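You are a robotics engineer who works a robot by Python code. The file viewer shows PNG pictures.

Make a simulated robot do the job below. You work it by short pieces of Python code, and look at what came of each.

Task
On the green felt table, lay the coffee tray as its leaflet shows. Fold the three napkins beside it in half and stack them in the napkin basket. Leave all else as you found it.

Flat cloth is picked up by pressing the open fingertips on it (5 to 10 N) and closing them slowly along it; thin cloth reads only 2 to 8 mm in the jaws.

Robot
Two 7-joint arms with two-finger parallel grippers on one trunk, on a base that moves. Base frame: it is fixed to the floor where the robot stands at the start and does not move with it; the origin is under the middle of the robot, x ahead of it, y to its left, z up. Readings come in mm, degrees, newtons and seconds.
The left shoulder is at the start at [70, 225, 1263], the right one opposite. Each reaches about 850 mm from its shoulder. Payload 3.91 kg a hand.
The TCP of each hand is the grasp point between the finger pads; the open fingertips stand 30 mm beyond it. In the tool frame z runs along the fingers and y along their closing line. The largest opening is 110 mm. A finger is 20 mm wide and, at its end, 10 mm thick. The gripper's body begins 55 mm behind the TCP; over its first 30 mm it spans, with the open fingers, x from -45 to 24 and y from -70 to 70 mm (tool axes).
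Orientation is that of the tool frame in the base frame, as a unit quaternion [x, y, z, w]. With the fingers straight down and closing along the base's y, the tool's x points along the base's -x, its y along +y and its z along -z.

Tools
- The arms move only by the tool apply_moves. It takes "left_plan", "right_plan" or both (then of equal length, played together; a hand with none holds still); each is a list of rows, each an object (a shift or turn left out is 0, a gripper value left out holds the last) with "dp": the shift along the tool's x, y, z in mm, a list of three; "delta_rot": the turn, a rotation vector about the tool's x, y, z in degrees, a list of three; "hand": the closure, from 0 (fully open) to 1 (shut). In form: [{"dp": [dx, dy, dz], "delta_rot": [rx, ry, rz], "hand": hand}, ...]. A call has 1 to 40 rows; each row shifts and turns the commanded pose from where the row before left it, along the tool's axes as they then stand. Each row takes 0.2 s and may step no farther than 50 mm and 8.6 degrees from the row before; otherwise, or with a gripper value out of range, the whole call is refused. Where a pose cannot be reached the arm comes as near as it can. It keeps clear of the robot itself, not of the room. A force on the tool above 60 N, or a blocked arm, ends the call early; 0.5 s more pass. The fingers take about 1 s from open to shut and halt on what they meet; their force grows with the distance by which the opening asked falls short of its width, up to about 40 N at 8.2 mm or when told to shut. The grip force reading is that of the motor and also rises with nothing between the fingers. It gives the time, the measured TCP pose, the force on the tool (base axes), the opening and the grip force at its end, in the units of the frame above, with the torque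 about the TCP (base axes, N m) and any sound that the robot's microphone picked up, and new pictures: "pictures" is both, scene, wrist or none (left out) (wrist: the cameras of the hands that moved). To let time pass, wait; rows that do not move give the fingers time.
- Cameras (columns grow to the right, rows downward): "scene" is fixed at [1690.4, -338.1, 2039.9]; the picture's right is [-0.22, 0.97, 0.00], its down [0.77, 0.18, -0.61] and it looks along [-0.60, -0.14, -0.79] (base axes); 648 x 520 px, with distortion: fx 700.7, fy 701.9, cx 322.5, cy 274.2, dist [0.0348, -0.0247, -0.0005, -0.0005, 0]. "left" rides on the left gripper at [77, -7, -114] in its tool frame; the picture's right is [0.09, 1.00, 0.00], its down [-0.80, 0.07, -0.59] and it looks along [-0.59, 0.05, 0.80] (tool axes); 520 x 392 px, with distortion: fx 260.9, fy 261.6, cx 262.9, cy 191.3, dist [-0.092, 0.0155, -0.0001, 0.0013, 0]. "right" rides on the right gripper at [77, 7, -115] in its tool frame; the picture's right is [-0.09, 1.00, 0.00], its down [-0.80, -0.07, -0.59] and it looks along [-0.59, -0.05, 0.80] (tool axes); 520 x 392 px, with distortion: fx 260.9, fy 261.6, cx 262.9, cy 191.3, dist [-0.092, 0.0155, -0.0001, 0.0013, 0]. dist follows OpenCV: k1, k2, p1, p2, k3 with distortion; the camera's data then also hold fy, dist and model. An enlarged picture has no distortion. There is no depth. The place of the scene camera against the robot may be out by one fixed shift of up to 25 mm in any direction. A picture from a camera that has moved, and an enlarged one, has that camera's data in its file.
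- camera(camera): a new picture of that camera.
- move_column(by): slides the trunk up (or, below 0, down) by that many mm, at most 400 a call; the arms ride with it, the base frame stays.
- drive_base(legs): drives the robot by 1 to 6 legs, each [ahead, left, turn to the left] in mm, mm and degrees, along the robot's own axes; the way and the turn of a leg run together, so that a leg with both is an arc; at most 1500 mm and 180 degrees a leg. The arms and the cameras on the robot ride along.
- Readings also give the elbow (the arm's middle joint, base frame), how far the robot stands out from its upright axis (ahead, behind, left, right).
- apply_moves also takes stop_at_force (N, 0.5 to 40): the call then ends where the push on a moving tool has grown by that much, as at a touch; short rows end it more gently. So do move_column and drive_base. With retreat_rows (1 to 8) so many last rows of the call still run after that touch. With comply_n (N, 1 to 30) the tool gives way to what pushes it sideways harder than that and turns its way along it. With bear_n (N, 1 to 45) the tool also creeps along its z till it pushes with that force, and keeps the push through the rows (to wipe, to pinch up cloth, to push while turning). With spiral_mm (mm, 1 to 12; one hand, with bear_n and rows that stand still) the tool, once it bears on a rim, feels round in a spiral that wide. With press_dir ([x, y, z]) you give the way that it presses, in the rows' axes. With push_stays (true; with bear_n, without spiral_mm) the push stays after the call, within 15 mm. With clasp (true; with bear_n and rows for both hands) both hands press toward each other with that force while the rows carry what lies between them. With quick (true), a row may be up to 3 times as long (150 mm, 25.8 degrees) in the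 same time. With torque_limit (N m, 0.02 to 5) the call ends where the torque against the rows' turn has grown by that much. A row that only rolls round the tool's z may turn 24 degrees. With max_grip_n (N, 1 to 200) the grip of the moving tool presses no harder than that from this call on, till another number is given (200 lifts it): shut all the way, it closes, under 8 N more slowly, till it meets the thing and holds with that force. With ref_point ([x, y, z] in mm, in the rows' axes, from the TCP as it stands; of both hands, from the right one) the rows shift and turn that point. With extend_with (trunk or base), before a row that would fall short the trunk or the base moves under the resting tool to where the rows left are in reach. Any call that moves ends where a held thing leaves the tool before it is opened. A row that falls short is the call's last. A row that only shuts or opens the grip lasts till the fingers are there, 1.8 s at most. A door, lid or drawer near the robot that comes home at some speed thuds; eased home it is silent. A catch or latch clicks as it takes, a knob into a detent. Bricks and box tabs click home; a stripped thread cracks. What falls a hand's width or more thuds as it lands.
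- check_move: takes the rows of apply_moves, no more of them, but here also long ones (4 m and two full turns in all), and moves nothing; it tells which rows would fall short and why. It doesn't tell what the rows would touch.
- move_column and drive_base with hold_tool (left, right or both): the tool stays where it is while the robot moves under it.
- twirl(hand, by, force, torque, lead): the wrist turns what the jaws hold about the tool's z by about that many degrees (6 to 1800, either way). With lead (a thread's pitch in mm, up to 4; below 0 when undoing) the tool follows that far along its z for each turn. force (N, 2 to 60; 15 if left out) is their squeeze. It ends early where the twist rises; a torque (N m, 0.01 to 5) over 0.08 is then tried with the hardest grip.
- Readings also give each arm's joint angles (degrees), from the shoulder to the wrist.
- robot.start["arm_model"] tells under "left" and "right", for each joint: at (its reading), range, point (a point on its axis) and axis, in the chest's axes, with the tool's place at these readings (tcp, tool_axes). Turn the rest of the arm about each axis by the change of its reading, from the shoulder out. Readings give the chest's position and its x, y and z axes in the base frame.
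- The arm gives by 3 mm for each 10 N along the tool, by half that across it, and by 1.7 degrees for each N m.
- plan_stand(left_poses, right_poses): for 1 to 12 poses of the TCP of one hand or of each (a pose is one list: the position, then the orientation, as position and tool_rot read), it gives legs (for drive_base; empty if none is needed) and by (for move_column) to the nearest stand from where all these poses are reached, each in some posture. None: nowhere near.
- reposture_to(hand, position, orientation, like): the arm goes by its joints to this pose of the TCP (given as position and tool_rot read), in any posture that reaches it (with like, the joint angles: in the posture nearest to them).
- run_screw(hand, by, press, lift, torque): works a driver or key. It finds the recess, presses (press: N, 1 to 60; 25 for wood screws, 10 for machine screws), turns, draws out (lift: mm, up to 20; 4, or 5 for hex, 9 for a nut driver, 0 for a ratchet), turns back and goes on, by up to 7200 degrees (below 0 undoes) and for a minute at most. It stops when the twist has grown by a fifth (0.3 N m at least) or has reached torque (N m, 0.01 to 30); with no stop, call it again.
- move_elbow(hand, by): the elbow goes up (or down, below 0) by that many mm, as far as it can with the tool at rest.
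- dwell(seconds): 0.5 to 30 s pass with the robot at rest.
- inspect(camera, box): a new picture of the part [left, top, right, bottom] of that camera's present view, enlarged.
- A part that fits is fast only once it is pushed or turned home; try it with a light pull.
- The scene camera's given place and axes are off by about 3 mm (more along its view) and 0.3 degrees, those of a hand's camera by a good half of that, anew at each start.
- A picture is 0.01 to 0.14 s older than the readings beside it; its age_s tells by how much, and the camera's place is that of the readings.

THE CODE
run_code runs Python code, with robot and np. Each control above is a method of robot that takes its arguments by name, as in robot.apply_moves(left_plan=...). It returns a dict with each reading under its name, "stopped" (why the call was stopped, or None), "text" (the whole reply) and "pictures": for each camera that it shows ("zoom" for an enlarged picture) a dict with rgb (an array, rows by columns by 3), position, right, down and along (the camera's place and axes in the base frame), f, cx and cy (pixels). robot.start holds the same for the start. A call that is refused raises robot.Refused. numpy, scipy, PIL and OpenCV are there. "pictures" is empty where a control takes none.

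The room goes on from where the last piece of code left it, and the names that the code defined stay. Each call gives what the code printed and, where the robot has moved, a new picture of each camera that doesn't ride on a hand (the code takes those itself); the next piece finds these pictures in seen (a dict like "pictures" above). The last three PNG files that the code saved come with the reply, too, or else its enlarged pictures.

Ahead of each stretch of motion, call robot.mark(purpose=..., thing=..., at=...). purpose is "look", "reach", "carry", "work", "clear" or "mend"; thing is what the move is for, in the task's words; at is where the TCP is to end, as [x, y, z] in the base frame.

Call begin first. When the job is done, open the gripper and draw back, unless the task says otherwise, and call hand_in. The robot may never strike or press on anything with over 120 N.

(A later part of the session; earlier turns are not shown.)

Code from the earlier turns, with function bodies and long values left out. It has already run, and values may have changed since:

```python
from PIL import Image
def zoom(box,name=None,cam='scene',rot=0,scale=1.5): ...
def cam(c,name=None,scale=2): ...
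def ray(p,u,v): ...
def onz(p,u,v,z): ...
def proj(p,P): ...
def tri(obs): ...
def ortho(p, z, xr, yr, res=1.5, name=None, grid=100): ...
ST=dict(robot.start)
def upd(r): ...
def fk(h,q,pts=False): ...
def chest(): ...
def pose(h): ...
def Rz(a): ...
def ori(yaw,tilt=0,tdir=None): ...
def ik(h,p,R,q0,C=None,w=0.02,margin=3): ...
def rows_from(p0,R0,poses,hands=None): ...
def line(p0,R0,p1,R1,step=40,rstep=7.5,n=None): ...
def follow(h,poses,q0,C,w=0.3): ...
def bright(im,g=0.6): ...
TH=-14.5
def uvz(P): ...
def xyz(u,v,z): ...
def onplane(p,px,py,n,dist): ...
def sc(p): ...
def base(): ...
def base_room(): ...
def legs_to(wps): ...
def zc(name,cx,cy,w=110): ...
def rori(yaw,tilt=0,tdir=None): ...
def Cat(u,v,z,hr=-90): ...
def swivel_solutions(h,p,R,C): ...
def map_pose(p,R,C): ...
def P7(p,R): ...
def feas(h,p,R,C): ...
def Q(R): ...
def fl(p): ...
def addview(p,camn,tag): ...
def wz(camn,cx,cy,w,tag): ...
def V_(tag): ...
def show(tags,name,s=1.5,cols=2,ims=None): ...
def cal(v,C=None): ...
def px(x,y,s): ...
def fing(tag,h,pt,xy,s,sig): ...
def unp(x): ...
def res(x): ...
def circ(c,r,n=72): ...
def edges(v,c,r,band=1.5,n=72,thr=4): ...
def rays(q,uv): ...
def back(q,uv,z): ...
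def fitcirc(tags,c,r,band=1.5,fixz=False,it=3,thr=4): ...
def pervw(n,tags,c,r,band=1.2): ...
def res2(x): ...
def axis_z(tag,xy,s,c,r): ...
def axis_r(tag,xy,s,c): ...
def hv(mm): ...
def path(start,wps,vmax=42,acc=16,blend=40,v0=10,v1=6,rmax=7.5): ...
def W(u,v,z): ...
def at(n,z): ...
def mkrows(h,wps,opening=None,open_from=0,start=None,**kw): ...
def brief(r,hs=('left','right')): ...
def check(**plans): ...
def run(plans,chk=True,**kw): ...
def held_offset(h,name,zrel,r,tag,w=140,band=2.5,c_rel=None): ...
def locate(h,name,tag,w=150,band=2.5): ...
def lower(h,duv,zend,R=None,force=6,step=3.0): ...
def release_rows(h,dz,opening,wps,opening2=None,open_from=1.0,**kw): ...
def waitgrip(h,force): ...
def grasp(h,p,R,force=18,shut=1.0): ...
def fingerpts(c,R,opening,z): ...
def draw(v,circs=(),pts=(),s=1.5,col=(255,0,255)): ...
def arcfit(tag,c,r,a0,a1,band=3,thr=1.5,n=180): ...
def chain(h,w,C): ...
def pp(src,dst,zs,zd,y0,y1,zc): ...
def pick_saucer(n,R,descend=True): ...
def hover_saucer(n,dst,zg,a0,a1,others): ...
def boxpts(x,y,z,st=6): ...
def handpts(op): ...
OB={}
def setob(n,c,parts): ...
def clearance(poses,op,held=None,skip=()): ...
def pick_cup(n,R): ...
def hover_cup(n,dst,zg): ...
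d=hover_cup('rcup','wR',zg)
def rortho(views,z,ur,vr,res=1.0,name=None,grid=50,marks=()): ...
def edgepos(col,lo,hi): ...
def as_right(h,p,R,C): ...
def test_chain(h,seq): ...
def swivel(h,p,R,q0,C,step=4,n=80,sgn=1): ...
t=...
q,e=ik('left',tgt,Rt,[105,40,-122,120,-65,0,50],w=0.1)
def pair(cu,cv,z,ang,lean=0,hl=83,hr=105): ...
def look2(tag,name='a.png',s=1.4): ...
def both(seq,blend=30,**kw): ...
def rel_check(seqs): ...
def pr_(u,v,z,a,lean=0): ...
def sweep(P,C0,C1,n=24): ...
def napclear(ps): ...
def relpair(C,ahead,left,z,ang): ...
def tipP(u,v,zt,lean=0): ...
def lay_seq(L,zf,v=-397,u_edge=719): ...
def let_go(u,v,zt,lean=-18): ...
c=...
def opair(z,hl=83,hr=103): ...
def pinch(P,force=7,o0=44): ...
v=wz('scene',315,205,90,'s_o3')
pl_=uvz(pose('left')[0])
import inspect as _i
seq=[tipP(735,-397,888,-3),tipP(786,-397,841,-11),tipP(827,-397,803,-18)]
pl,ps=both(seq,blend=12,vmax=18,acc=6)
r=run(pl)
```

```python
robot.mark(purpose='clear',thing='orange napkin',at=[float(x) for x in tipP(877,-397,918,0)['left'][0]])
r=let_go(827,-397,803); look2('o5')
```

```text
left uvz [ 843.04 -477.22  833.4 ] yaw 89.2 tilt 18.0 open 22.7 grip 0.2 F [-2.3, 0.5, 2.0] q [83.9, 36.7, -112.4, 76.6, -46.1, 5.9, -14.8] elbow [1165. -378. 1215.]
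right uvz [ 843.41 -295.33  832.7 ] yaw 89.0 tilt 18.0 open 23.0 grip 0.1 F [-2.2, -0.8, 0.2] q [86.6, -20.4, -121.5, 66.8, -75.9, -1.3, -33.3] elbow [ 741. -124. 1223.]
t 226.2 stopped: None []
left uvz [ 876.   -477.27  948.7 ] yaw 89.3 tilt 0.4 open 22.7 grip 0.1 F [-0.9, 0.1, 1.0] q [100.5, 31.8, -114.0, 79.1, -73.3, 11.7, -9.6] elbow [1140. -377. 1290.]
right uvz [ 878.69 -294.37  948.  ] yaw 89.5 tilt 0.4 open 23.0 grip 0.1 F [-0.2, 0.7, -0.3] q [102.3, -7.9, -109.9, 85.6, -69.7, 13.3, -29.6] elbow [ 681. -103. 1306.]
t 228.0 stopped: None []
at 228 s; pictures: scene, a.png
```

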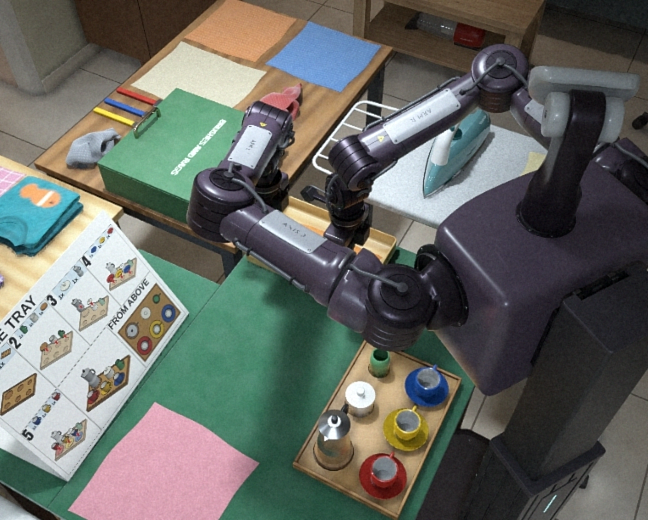

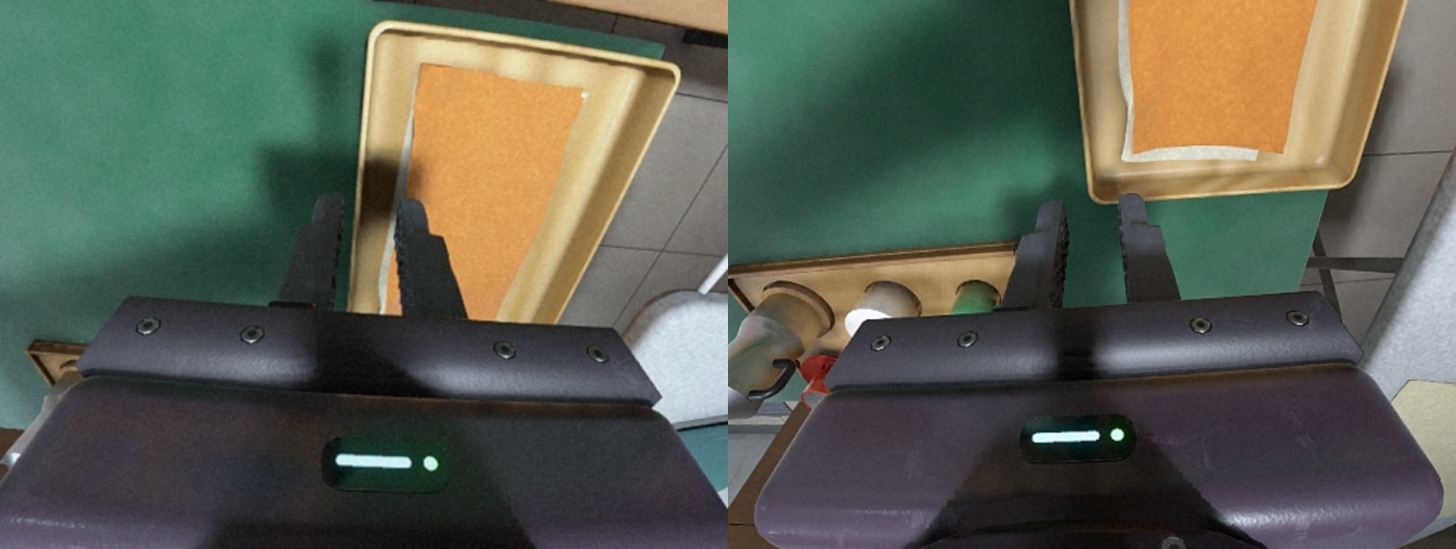

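```python
wz('left',375,130,260,'o5lz'); wz('right',350,80,220,'o5rz')
show(['o5lz','o5rz'],'a.png',s=1.4)
rortho([V_('o5l'),V_('o5r')],789,(660,920),(-570,-220),res=0.4,name='b.png',grid=20)
print(base_room())
```

```text
(array([1021.45,  101.79]), -123.9)
at 228 s; pictures: a.png, b.png
```

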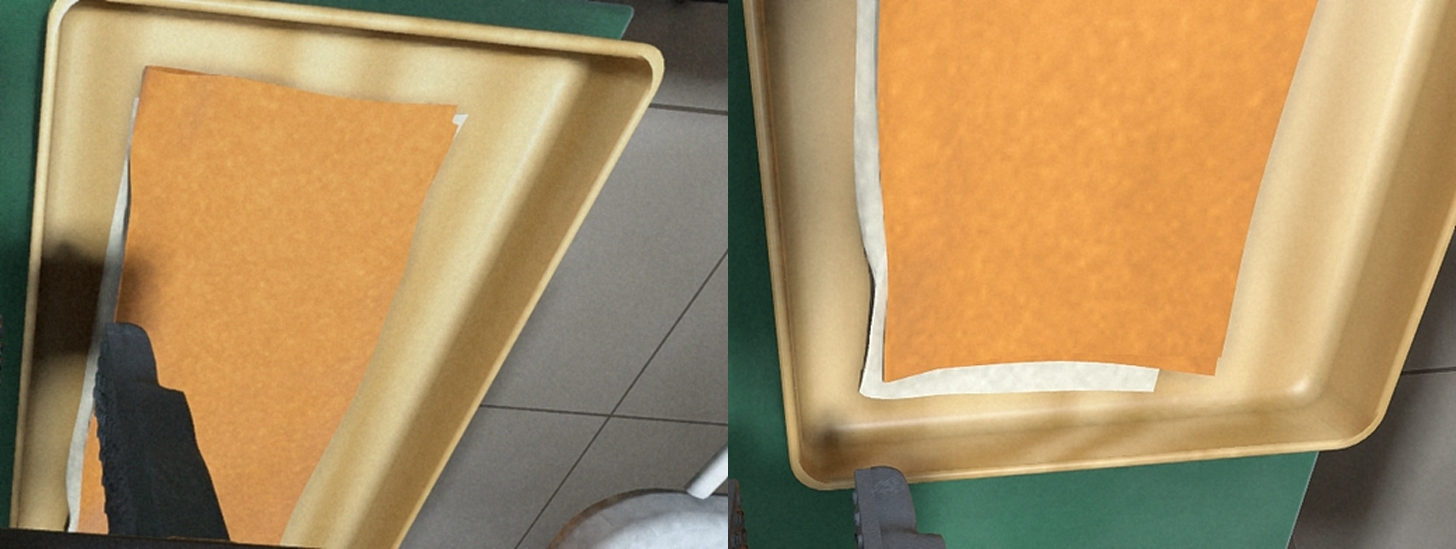

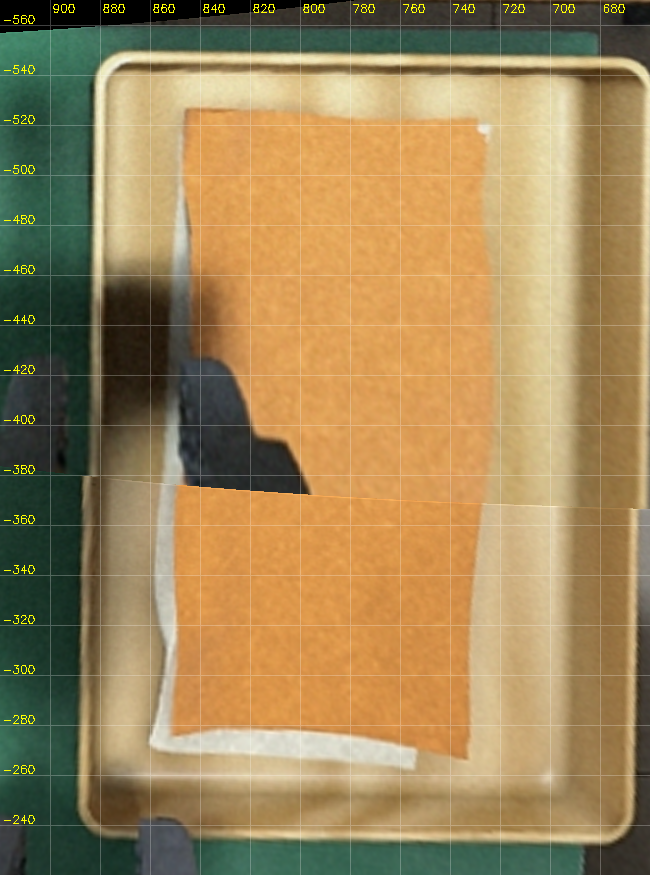

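```python
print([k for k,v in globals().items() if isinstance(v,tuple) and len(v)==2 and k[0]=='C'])
for k,v in list(globals().items()):
    if isinstance(v,tuple) and len(v)==2 and k[0]=='C':
        try: print(k,uvz(v[0]).round(), round(np.degrees(np.arctan2(v[1][1,0],v[1][0,0]))-TH,1))
        except Exception as e: pass
print(r['text'][:2500])
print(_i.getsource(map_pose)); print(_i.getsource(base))
print({k:[(tuple(uvz(np.array([x,y,0]))[:2].round()),r_,zt) for x,y,r_,zt in v] for k,v in OB.items()})
```

```text
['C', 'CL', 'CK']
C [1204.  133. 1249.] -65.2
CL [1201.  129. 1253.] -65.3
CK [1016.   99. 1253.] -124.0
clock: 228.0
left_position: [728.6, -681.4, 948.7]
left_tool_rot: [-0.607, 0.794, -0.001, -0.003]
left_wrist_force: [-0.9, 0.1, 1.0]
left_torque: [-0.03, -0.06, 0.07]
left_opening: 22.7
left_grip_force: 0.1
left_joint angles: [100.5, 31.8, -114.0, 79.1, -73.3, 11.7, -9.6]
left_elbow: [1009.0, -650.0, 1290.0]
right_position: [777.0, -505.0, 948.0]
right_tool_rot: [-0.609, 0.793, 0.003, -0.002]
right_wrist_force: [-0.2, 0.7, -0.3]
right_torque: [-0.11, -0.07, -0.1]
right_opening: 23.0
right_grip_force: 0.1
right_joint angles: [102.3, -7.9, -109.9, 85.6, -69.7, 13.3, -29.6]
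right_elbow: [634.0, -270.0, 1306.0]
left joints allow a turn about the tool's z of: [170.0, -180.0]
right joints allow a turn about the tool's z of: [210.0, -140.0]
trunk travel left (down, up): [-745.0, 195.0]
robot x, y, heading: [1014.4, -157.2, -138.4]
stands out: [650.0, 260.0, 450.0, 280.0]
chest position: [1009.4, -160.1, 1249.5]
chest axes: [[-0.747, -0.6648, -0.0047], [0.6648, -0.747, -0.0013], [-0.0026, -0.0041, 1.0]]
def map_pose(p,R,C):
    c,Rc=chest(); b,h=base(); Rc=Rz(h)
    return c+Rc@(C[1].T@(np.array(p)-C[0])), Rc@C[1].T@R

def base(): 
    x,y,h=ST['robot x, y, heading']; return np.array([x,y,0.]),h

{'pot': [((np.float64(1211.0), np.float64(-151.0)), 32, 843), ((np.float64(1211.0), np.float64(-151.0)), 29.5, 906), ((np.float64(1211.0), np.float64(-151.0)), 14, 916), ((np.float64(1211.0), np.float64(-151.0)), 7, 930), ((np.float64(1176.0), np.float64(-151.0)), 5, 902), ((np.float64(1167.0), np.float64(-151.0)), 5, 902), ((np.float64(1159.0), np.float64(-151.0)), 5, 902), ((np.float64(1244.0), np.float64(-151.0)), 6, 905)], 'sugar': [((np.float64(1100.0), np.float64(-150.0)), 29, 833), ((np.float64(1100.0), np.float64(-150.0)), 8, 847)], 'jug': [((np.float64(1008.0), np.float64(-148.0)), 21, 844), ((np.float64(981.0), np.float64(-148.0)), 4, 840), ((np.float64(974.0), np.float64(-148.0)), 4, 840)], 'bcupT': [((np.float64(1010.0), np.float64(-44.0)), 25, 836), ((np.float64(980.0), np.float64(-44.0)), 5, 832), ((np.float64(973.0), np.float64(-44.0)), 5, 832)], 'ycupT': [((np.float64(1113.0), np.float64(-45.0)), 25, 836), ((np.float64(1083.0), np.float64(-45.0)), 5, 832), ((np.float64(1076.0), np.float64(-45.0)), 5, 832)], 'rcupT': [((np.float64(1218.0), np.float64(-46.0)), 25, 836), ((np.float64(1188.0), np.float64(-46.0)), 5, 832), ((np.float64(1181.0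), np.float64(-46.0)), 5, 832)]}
at 228 s; pictures: none, as the robot has not moved
```

```python
P0={h:pose(h) for h in('left','right')}
b,h=base(); C0=(np.r_[b[:2],1253],Rz(h))
C1=(xyz(1203,130,1253),Rz(-65+TH))
ps,legd,vmin=sweep(P0,C0,C1)
print(legd,vmin,{h_:clearance(ps[h_],23) for h_ in ps})
for h_ in ps: print(h_,[tuple(uvz(p).round()) for p,R in ps[h_][::4]],uvz(ps[h_][-1][0]).round())
HL,HR=83,105
C1c=Cat(1203,130,1253,-65)
print(rel_check([(pair(1409,-399,880,-3),C1c),(pair(1409,-399,811,-3),C1c),(pair(1409,-399,950,-3),C1c)]))
print(legs_to([(1203,130,-65)]))
```

```text
302.3629567587848 89.82481369786497 {'left': {}, 'right': {}}
left [(np.float64(876.0), np.float64(-477.0), np.float64(949.0)), (np.float64(1013.0), np.float64(-503.0), np.float64(949.0)), (np.float64(1153.0), np.float64(-504.0), np.float64(949.0)), (np.float64(1291.0), np.float64(-479.0), np.float64(949.0)), (np.float64(1422.0), np.float64(-431.0), np.float64(949.0)), (np.float64(1543.0), np.float64(-360.0), np.float64(949.0))] [1624. -294.  949.]
right [(np.float64(879.0), np.float64(-294.0), np.float64(948.0)), (np.float64(984.0), np.float64(-322.0), np.float64(948.0)), (np.float64(1092.0), np.float64(-331.0), np.float64(948.0)), (np.float64(1200.0), np.float64(-321.0), np.float64(948.0)), (np.float64(1304.0), np.float64(-291.0), np.float64(948.0)), (np.float64(1402.0), np.float64(-244.0), np.float64(948.0))] [1468. -197.  948.]
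every row is in reach
[[-44.12618386259602, 186.93875662908079, 58.900000000000006]]
at 228 s; pictures: scene
```

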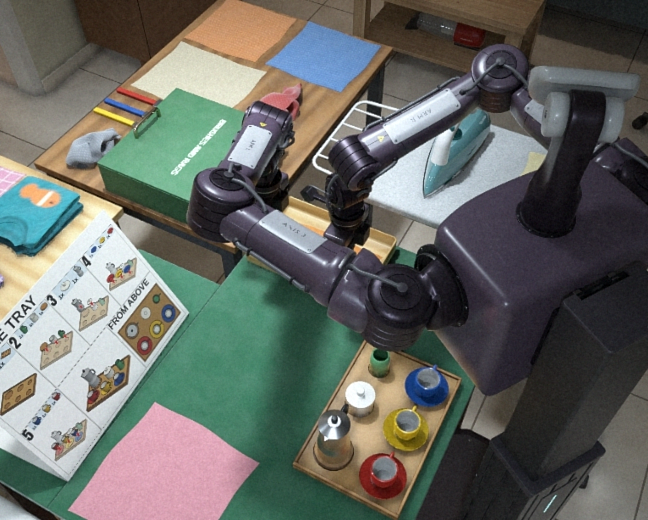

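```python
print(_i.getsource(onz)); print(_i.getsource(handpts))
sv=addview(cam('scene'),'scene','s6')
A=onz(sv,(188,315),777.5); B=onz(sv,(67,481),777.5); print(uvz(A),uvz(B))
# top corner: lies in the plane through A perpendicular to AB
q=cal(sv); e=(B-A)/np.linalg.norm(B-A)
p1=onz(sv,(103,212),777.5); c=q['position']; d=p1-c; t=((A-c)@e)/(d@e); T=c+t*d; print(uvz(T))
up=(T-A); Hh=np.linalg.norm(up); up/=Hh; n=np.cross(e,up); Lw=np.linalg.norm(B-A)
best=1e9
for p,R in ps['left']:
    Q=p+handpts(23)@R.T; a=np.clip((Q-A)@e,0,Lw); b_=np.clip((Q-A)@up,0,Hh)
    best=min(best,np.linalg.norm(Q-(A+a[:,None]*e+b_[:,None]*up),axis=1).min())
print(best)
```

```text
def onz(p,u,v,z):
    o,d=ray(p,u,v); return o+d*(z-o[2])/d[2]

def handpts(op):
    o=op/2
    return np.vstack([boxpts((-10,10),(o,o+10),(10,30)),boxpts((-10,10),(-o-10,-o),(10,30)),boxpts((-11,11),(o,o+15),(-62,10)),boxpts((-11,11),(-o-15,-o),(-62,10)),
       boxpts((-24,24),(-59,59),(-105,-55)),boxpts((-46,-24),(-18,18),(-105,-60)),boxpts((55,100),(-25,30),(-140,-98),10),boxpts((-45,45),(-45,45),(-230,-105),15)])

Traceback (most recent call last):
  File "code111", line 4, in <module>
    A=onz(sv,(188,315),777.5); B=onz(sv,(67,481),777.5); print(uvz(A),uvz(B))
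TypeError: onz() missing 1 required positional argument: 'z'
at 228 s; pictures: none, as the robot has not moved
```

```python
q=cal(sv)
A=onz(q,188,315,777.5); B=onz(q,67,481,777.5); print(uvz(A),uvz(B))
e=(B-A)/np.linalg.norm(B-A)
p1=onz(q,103,212,777.5); c=q['position']; d=p1-c; t=((A-c)@e)/(d@e); T=c+t*d; print(uvz(T))
up=(T-A); Hh=np.linalg.norm(up); up/=Hh; Lw=np.linalg.norm(B-A)
best=1e9
for p,R in ps['left']:
    Q=p+handpts(23)@R.T; a=np.clip((Q-A)@e,0,Lw); b_=np.clip((Q-A)@up,0,Hh)
    best=min(best,np.linalg.norm(Q-(A+a[:,None]*e+b_[:,None]*up),axis=1).min())
print(best)
```

```text
[1070.32 -580.13  777.5 ] [1485.38 -569.73  777.5 ]
[1074.04 -728.75 1038.98]
106.82464782110755
at 228 s; pictures: none, as the robot has not moved
```

```python
robot.mark(purpose='reach',thing='pink napkin',at=[float(x) for x in pair(1409,-399,815,-3)['left'][0]])
r=upd(robot.drive_base(legs=legs_to([(1203,130,-65)]))); brief(r,['left','right']); print(base_room())
look2('p0')
```

```text
left uvz [1622.79 -297.15  948.6 ] yaw 147.6 tilt 0.4 open 22.7 grip 0.1 F [-0.6, -1.1, 0.8] q [100.5, 31.6, -114.0, 79.0, -73.3, 11.7, -9.6] elbow [1675.  -21. 1290.]
right uvz [1468.29 -198.18  948.3 ] yaw 147.7 tilt 0.4 open 23.0 grip 0.1 F [-0.1, -0.7, 0.1] q [102.3, -7.5, -109.8, 85.9, -69.6, 13.2, -29.5] elbow [1200. -267. 1306.]
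t 230.8 stopped: None []
(array([1204.1 ,  129.61]), -65.5)
at 231 s; pictures: scene, a.png
```

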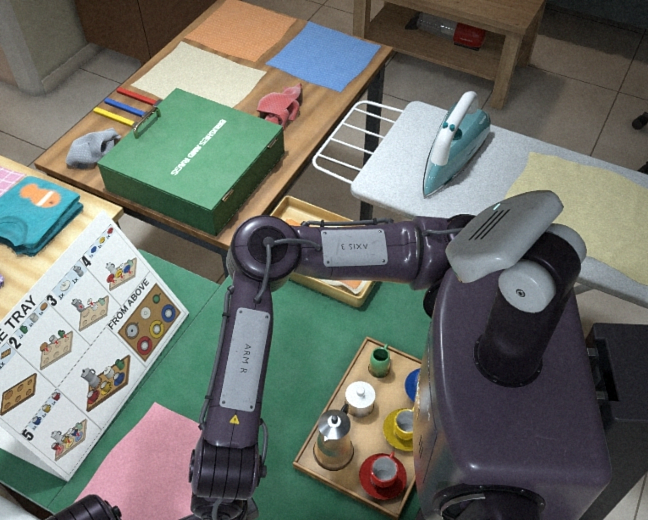

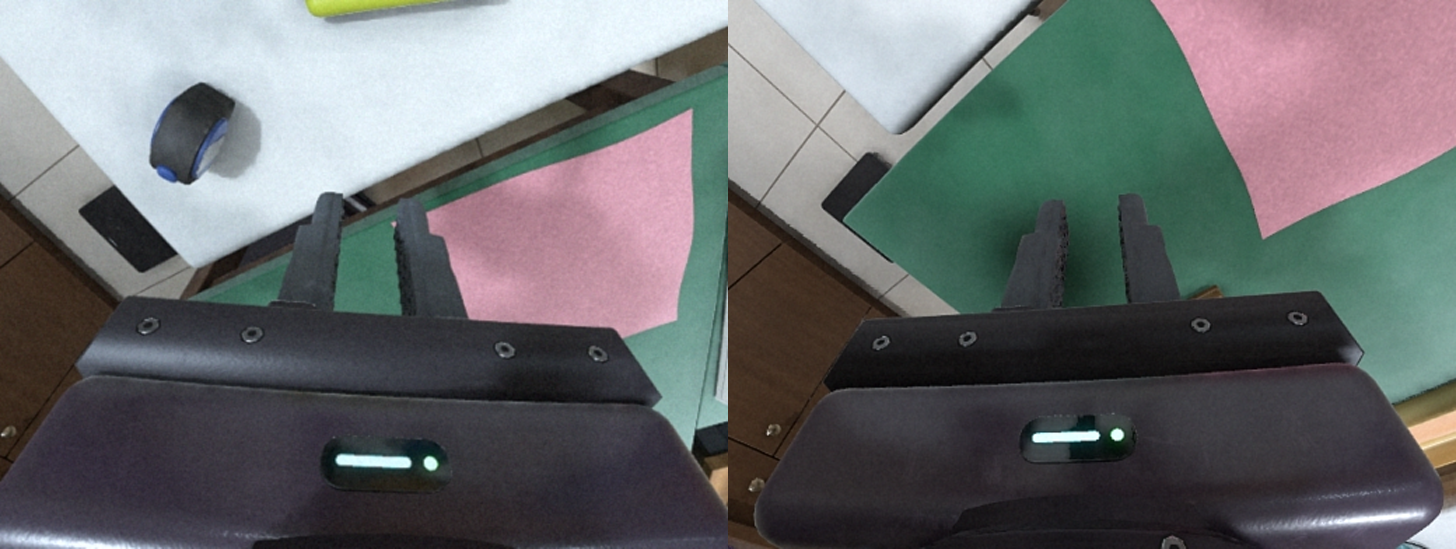

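```python
ql,qr=cal(V_('p0l')),cal(V_('p0r'))
for nm,q,(x,y) in [('far-left',ql,(692,109)),('near-left',ql,(391,223)),('far-right',ql,(677,320)),('near-right',qr,(1262-728,238))]:
    print(nm,uvz(onz(q,(x+.5)/1.4-.5,(y+.5)/1.4-.5,779)).round(1))
a=rortho([V_('p0l'),V_('p0r')],779,(1230,1590),(-580,-220),res=0.6,grid=20,marks=[(1526,-531),(1278,-519),(1292,-268),(1540,-279),(1409,-399)])
b_=rortho([sv],779,(1230,1590),(-580,-220),res=0.6,grid=20,marks=[(1526,-531),(1278,-519),(1292,-268),(1540,-279),(1409,-399)])
show(None,'a.png',s=1,ims=[a,b_])
```

```text
far-left [1527.8 -529.4  779. ]
near-left [1541.9 -277.1  779. ]
far-right [1278.5 -518.3  779. ]
near-right [1295.9 -263.4  779. ]
at 231 s; pictures: a.png
```

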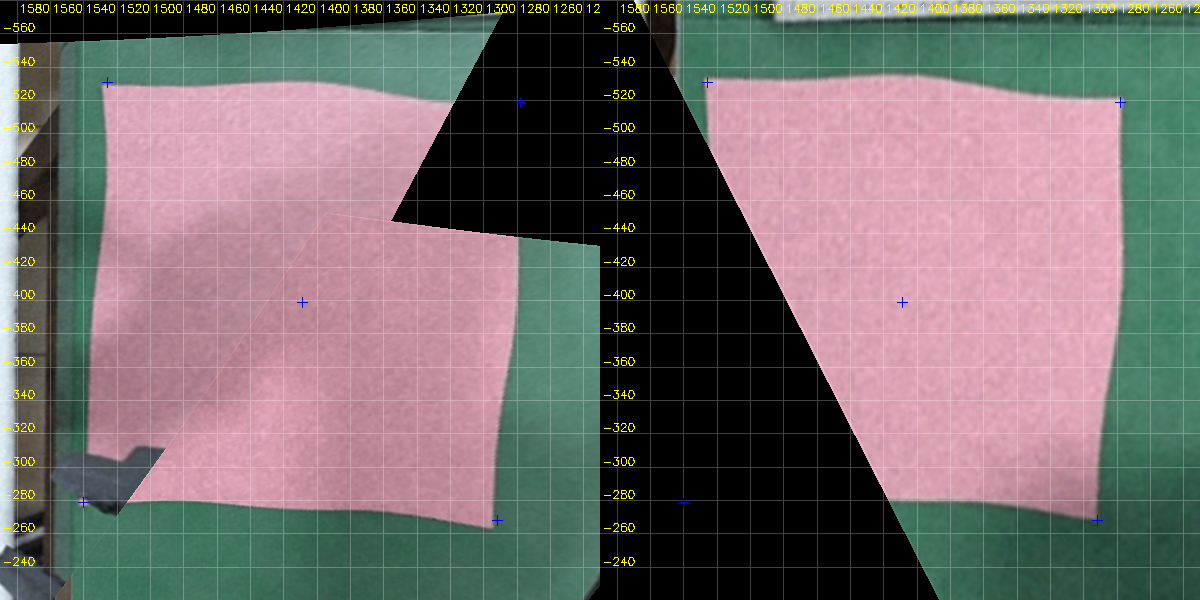

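```python
print(ST.get('clock'), base_room(), [uvz(pose(h)[0]).round(1) for h in('left','right')])
HL,HR=83,105
PK=pair(1410,-397.7,815,-2.9)
seq=[pair(1420,-386,880,-5),pair(1410,-397.7,845,-2.9),PK]
pl,ps=both(seq,blend=25,vmax=30,acc=8)
for h in pl:
    n=len(pl[h])
    pl[h][1]['hand']=hv(44)
print({h:len(pl[h]) for h in pl},{h:clearance(ps[h],44) for h in ps})
robot.mark(purpose='reach',thing='pink napkin',at=[float(x) for x in PK['left'][0]])
r=run(pl); look2('p1')
```

```text
230.8 (array([1204.1 ,  129.61]), -65.5) [array([1622.8, -297.2,  948.6]), array([1468.3, -198.2,  948.3])]
{'left': 12, 'right': 12} {'left': {}, 'right': {}}
left uvz [1491.39 -405.71  814.2 ] yaw 176.8 tilt 0.3 open 43.9 grip 0.1 F [-0.2, 0.5, 2.8] q [77.5, -10.2, -118.0, 23.6, -67.5, 17.6, 12.7] elbow [1490. -128. 1177.]
right uvz [1303.39 -393.29  814.5 ] yaw 177.0 tilt 0.3 open 43.9 grip 0.1 F [-0.2, -0.6, 1.9] q [91.6, 18.6, -127.5, 79.3, -53.5, 8.0, -89.8] elbow [1074. -324. 1246.]
t 233.6 stopped: None []
at 234 s; pictures: scene, a.png
```

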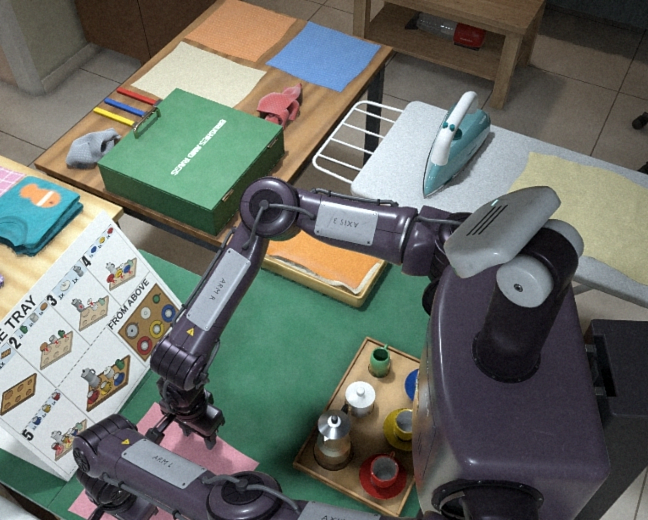

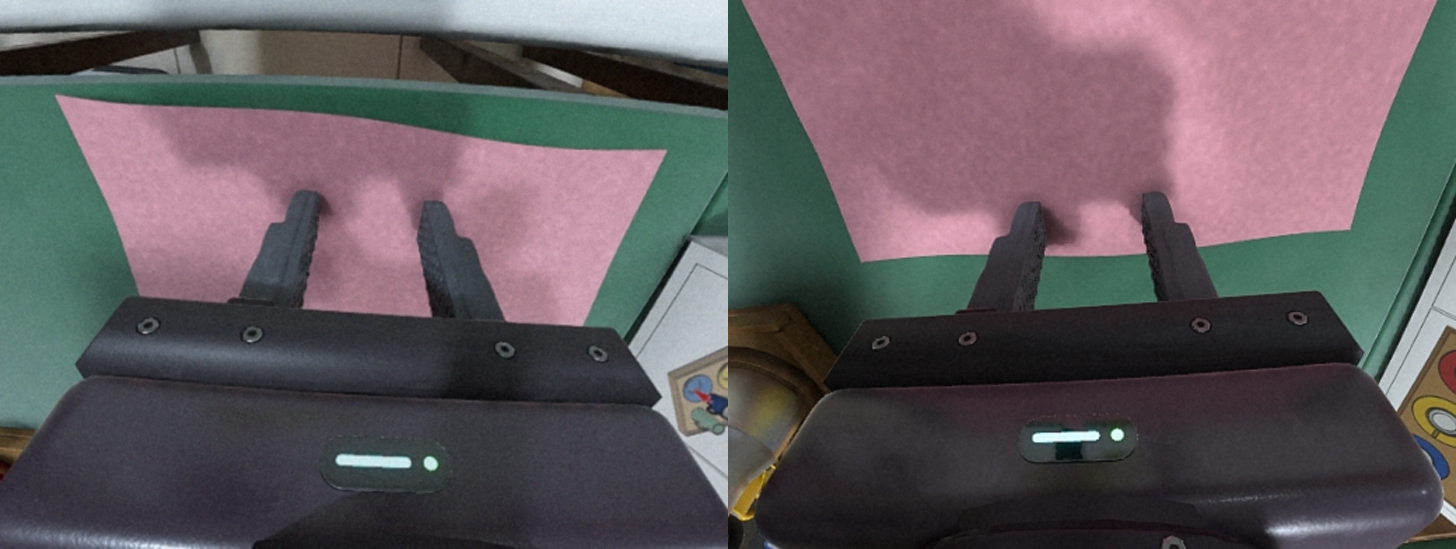

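```python
ql,qr=cal(V_('p1l')),cal(V_('p1r'))
c={}
for nm,q,(x,y) in [('nl',ql,(55,95)),('fl',ql,(667,150)),('nr',qr,(861-728,262)),('fr',qr,(1351-728,229))]:
    c[nm]=uvz(onz(q,(x+.5)/1.4-.5,(y+.5)/1.4-.5,779)); print(nm,c[nm].round(1))
ml=(c['nl']+c['fl'])/2; mr=(c['nr']+c['fr'])/2
print(ml.round(1),mr.round(1),np.degrees(np.arctan2(*(ml-mr)[[1,0]])))
for h in('left','right'):
    p=uvz(pose(h)[0]); t=(p[0]-mr[0])/(ml[0]-mr[0]); print(h,p.round(1),'line v',round((mr+t*(ml-mr))[1],1),'target',uvz(PK[h][0]).round(1))
```

```text
nl [1540.8 -277.5  779. ]
fl [1526.9 -530.1  779. ]
nr [1292.7 -263.6  779. ]
fr [1278.2 -517.1  779. ]
[1533.8 -403.8  779. ] [1285.5 -390.3  779. ] -3.106755295126657
left [1491.4 -405.7  814.2] line v -401.5 target [1492.9 -401.9  815. ]
right [1303.4 -393.3  814.5] line v -391.3 target [1305.1 -392.4  815. ]
at 234 s; pictures: none, as the robot has not moved
```

```python
PK=pair(1410,-397.0,811.5,-3.1)
robot.mark(purpose='work',thing='pink napkin',at=[float(x) for x in PK['left'][0]])
r=pinch(PK,force=7,o0=44); look2('p2')
```

```text
left uvz [1492.6  -400.44  811.2 ] yaw 177.3 tilt 0.2 open 0.0 grip 31.3 F [1.2, 0.1, 6.5] q [77.6, -7.4, -115.4, 28.1, -67.0, 14.1, 14.0] elbow [1504. -125. 1178.]
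right uvz [1305.92 -391.08  811.4 ] yaw 177.3 tilt 0.2 open 2.2 grip 40.2 F [0.8, 0.1, 6.3] q [91.1, 17.7, -127.6, 78.5, -53.5, 7.6, -89.7] elbow [1078. -323. 1243.]
t 238.0 stopped: None []
at 238 s; pictures: scene, a.png
```

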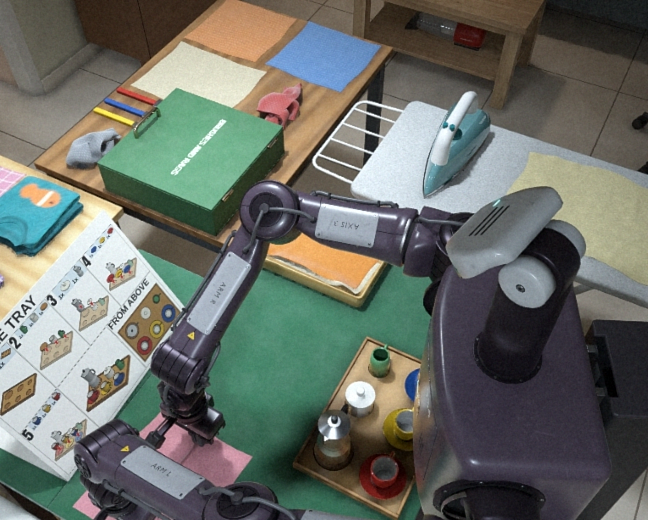

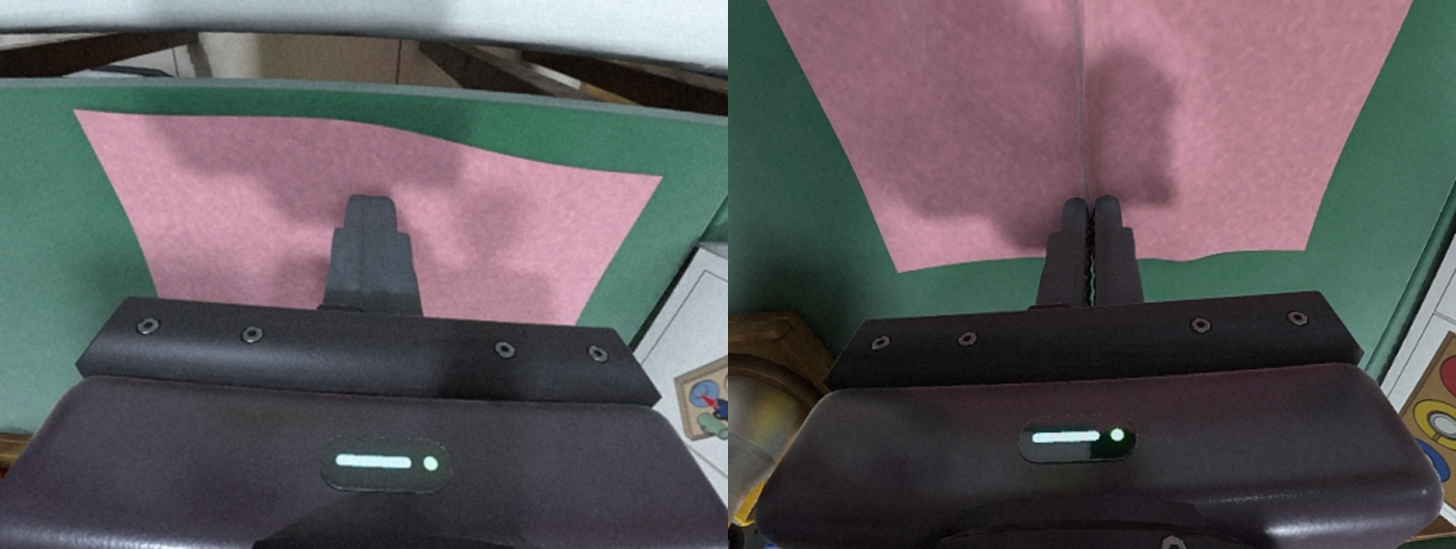

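```python
ql,qr=cal(V_('p2l')),cal(V_('p2r'))
c2={}
for nm,q,(x,y) in [('nl',ql,(74,109)),('fl',ql,(662,177)),('nr',qr,(898-728,272)),('fr',qr,(1305-728,249))]:
    c2[nm]=uvz(onz(q,(x+.5)/1.4-.5,(y+.5)/1.4-.5,779)); print(nm,c2[nm].round(1))
print((c2['nl']+c2['fl'])/2,np.linalg.norm(c2['nl']-c2['fl']),(c2['nr']+c2['fr'])/2,np.linalg.norm(c2['nr']-c2['fr']))
wz('left',265,130,200,'p2lz'); wz('right',255,80,200,'p2rz')
show(['p2lz','p2rz'],'a.png',s=1.4)
rortho([V_('p2r'),V_('p2l')],779,(1230,1590),(-580,-220),res=0.5,grid=20,name='b.png')
```

```text
nl [1536.4 -281.4  779. ]
fl [1517.6 -527.1  779. ]
nr [1287.8 -282.3  779. ]
fr [1273.3 -492.2  779. ]
[1527.   -404.28  779.  ] 246.4356572799241 [1280.54 -387.27  779.  ] 210.3856186143479
at 238 s; pictures: a.png, b.png
```

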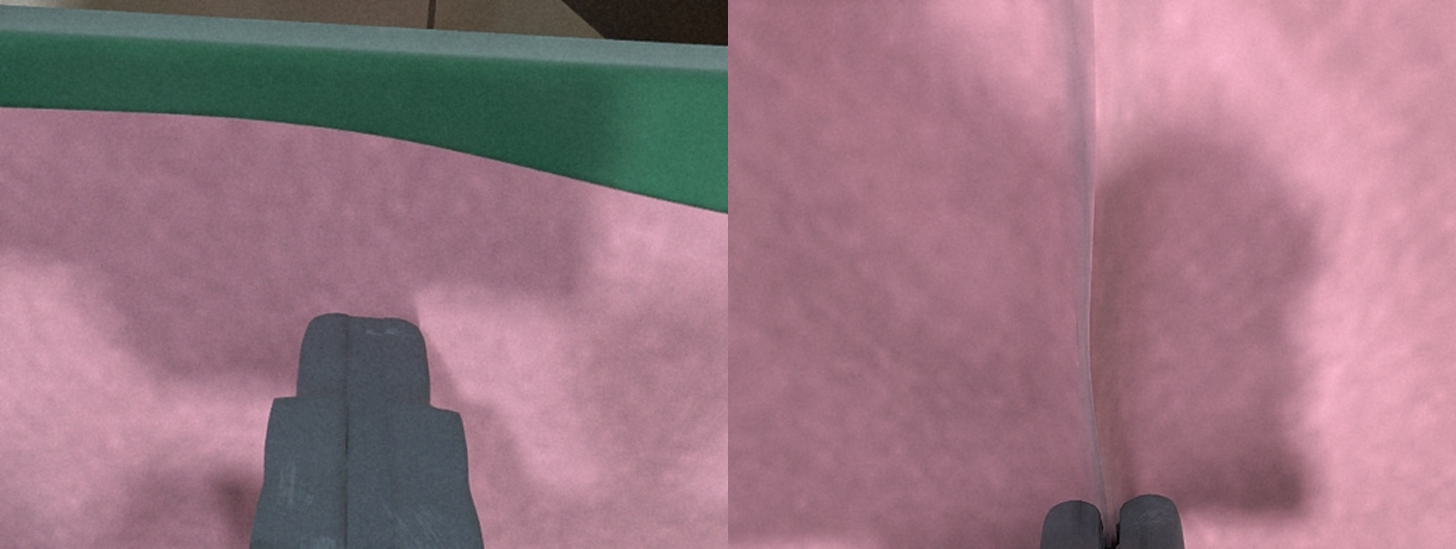

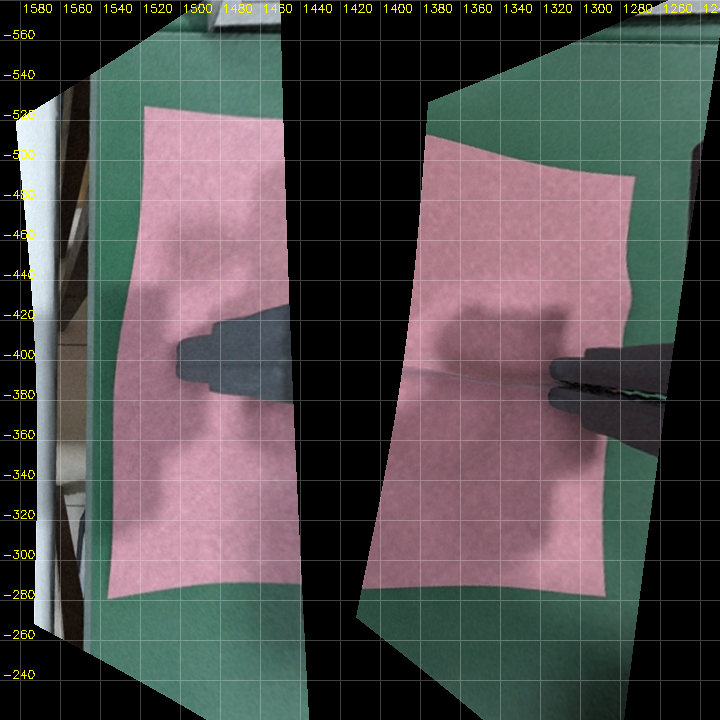

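```python
R_=PK['left'][1]; tgt=W(1490,-402,811.5)
robot.mark(purpose='mend',thing='pink napkin',at=[float(x) for x in tgt])
p,R=pose('left')
rows=rows_from(p,R,[(W(1491.5,-401,817),R_)])+[{'hand':hv(50)}]+[{'dp':[0,0,0]}]
r=run({'left':rows},chk=False)
look2('p3')
```

```text
left uvz [1492.54 -399.01  815.  ] yaw 176.7 tilt 0.1 open 49.7 grip 0.0 F [-0.2, -0.7, 1.8] q [78.3, -6.4, -114.8, 30.0, -67.5, 13.5, 14.0] elbow [1509. -125. 1181.]
t 240.0 stopped: None []
at 240 s; pictures: scene, a.png
```

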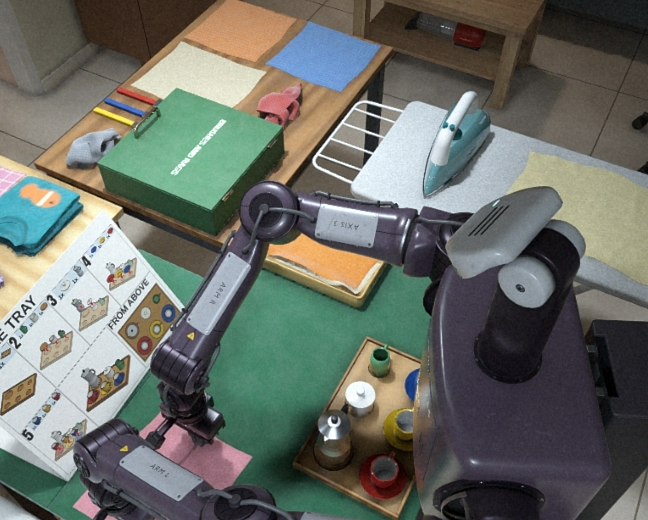

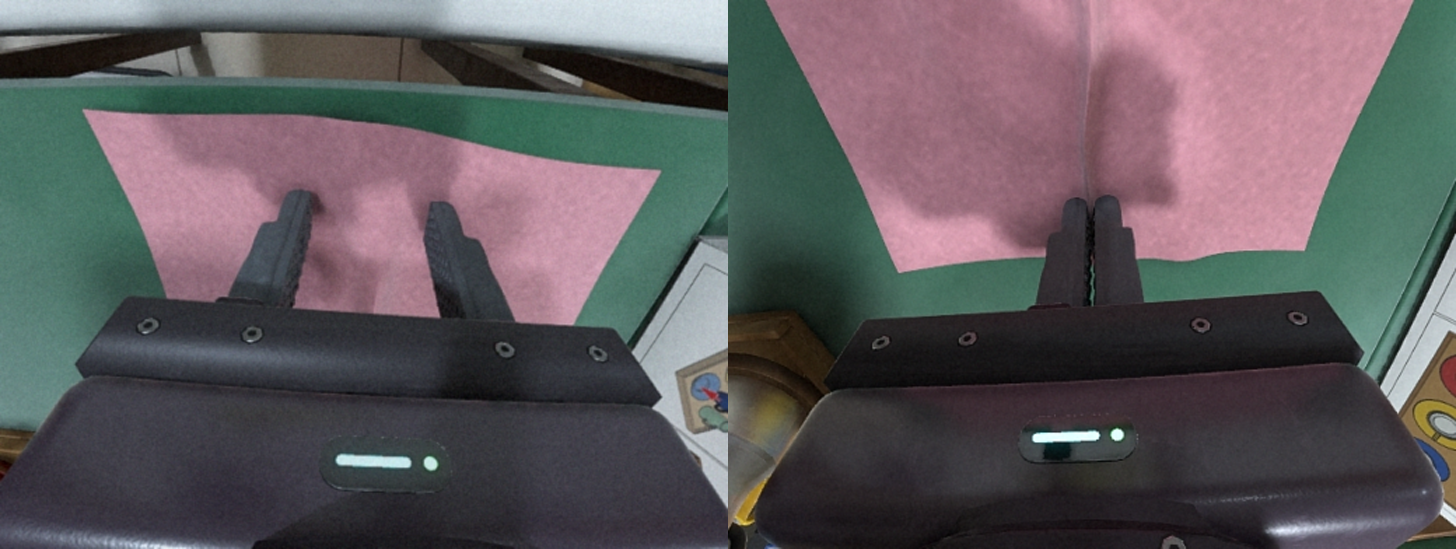

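```python
ql=cal(V_('p3l'))
a_=uvz(onz(ql,(82+.5)/1.4-.5,(109+.5)/1.4-.5,779)); b_=uvz(onz(ql,(661+.5)/1.4-.5,(170+.5)/1.4-.5,779)); m_=(a_+b_)/2
print(a_.round(1),b_.round(1),m_.round(1))
vt=m_[1]+(m_[0]-1490)*np.tan(np.radians(3.3)); print(vt)
r=pinch({'left':(W(1490,float(np.clip(vt,-406,-399))-0.5,811.5),PK['left'][1])},force=9,o0=50); look2('p4')
```

```text
[1536.3 -280.5  779. ] [1518.5 -526.5  779. ] [1527.4 -403.5  779. ]
-401.3449090774862
left uvz [1490.18 -403.03  811.3 ] yaw 177.1 tilt 0.6 open 1.8 grip 38.4 F [-0.5, -2.9, 9.2] q [77.3, -8.3, -115.5, 26.6, -66.9, 14.3, 13.5] elbow [1499. -126. 1177.]
t 244.2 stopped: None []
at 244 s; pictures: scene, a.png
```

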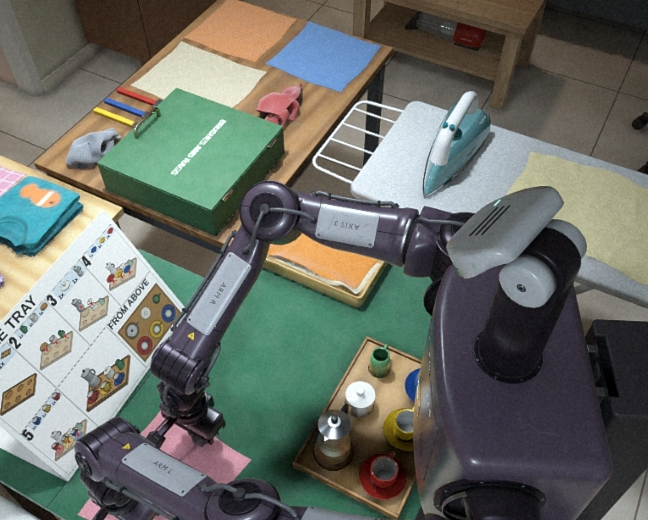

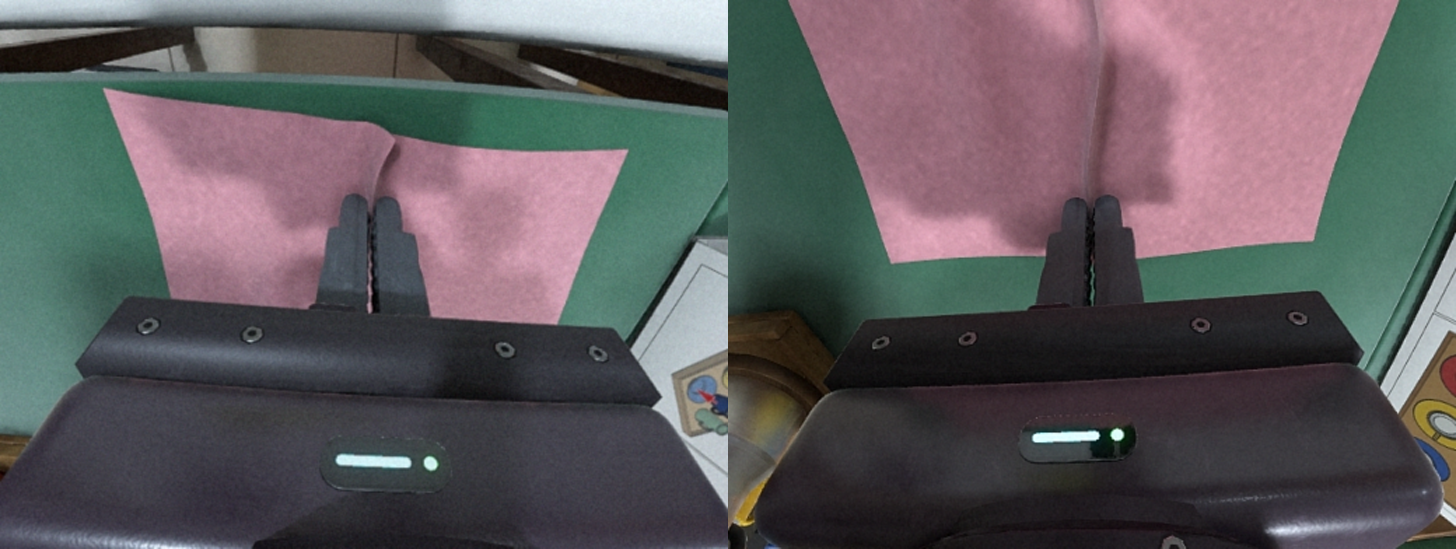

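```python
ql,qr=cal(V_('p4l')),cal(V_('p4r'))
c4={}
for nm,q,(x,y) in [('nl',ql,(103,88)),('fl',ql,(628,149)),('nr',qr,(890-728,263)),('fr',qr,(1313-728,240))]:
    c4[nm]=uvz(onz(q,(x+.5)/1.4-.5,(y+.5)/1.4-.5,779)); print(nm,c4[nm].round(1))
pl_,pr2=uvz(pose('left')[0]),uvz(pose('right')[0]); d=(pl_-pr2)[:2]; Lp=np.linalg.norm(d); d/=Lp; n=np.array([-d[1],d[0]])
print(Lp,np.degrees(np.arctan2(d[1],d[0])))
for k in c4: print(k,round((c4[k]-pl_)[:2]@d,1),round((c4[k]-pl_)[:2]@n,1))
```

```text
nl [1541.9 -299.8  779. ]
fl [1525.9 -509.   779. ]
nr [1294.  -280.7  779. ]
fr [1278.3 -495.4  779. ]
184.55183553679427 -3.7189616436122597
nl 44.9 106.3
fl 42.5 -103.4
nr -203.6 109.3
fr -205.5 -105.9
at 244 s; pictures: none, as the robot has not moved
```

```python
HL,HR=80,103.3
bu,bh=base_room(); CL=Cat(bu[0],bu[1],1253,bh); CK=Cat(1018,102,1253,-124)
Pc=relpair(CL,490,55,970,38)
seq=[pr_(1410,-397.8,870,-3.7),pr_(1412,-394,935,-4.5),Pc]
pl,ps=both(seq,blend=25,vmax=22,acc=6)
print(len(pl['left']),check(**pl),napclear(ps),{h:clearance(ps[h],2) for h in ps})
sw,legd,vmin=sweep(Pc,CL,CK); print(legd,vmin,napclear(sw),{h:clearance(sw[h],2) for h in sw},[uvz(sw[h][-1][0]).round() for h in sw])
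best=1e9
for p,R in sw['left']+ps['left']+ps['right']:
    Q=p+handpts(2)@R.T; a=np.clip((Q-A)@e,0,Lw); b_=np.clip((Q-A)@up,0,Hh)
    best=min(best,np.linalg.norm(Q-(A+a[:,None]*e+b_[:,None]*up),axis=1).min())
print('leaflet',best)
robot.mark(purpose='work',thing='pink napkin',at=[float(x) for x in Pc['left'][0]])
r=run(pl); look2('p5')
```

```text
13 every row is in reach {} {'left': {}, 'right': {}}
296.07846740768184 85.52308237161424 {} {'left': {}, 'right': {}} [array([ 793., -418.,  970.]), array([ 780., -235.,  970.])]
leaflet 142.97346982724676
left uvz [1530.16 -333.19  966.5 ] yaw 152.6 tilt 0.7 open 1.8 grip 38.1 F [-0.2, -2.3, 1.2] q [104.2, 18.0, -116.7, 77.3, -71.4, 18.3, 7.1] elbow [1624.  -69. 1312.]
right uvz [1367.06 -250.08  966.7 ] yaw 152.6 tilt 0.0 open 2.2 grip 40.6 F [-0.6, -0.4, 0.0] q [106.8, 13.1, -111.4, 104.7, -69.1, 11.2, -37.5] elbow [1100. -308. 1328.]
t 248.0 stopped: None []
at 248 s; pictures: scene, a.png
```

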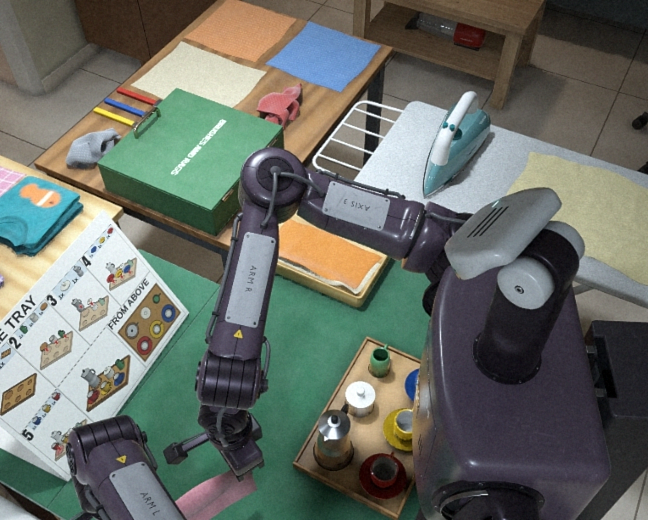

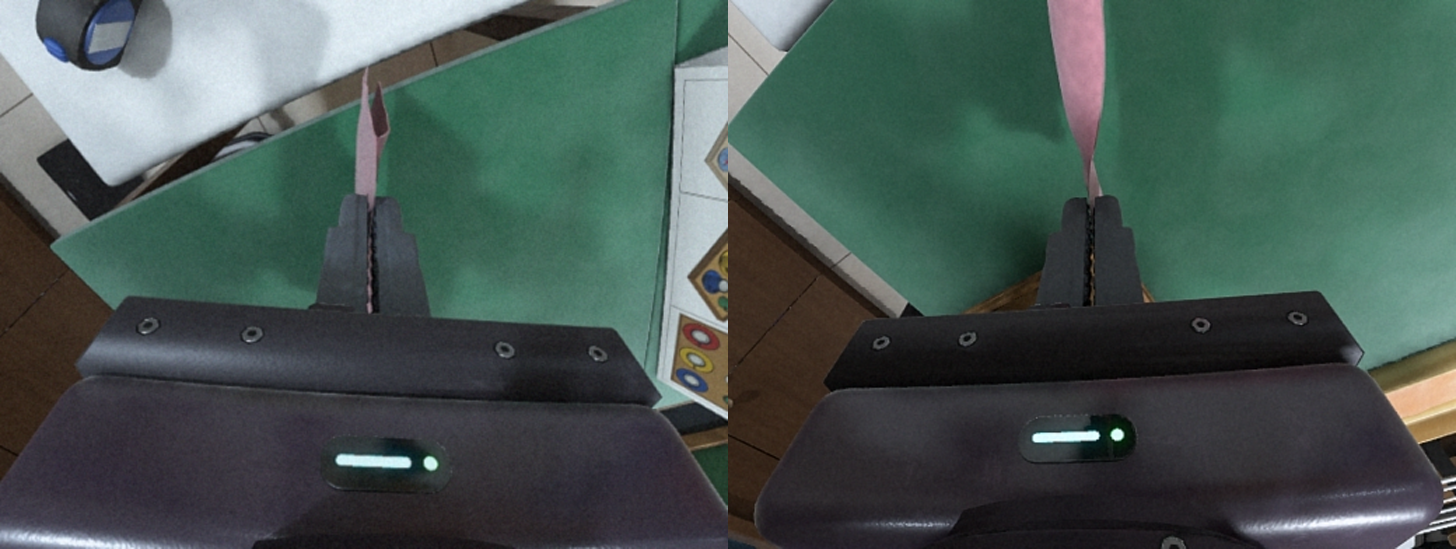

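```python
Pst=tipP(714,-397,905,0)
robot.mark(purpose='carry',thing='pink napkin',at=[float(x) for x in Pst['left'][0]])
r=upd(robot.drive_base(legs=legs_to([(1018,102,-124)]))); brief(r,['left','right']); print(base_room())
look2('p6')
```

```text
left uvz [ 796.98 -420.55  966.4 ] yaw 94.5 tilt 0.4 open 1.8 grip 37.9 F [-0.5, -0.7, 2.0] q [104.2, 18.4, -116.6, 77.8, -71.1, 17.9, 7.4] elbow [1072. -360. 1312.]
right uvz [ 781.22 -237.77  966.7 ] yaw 94.5 tilt 0.1 open 2.2 grip 39.8 F [-1.2, 0.5, -0.2] q [106.8, 13.1, -111.4, 104.7, -69.1, 11.2, -37.5] elbow [ 590.  -42. 1328.]
t 251.8 stopped: None []
(array([1017.11,  100.98]), -123.69999999999999)
at 252 s; pictures: scene, a.png
```

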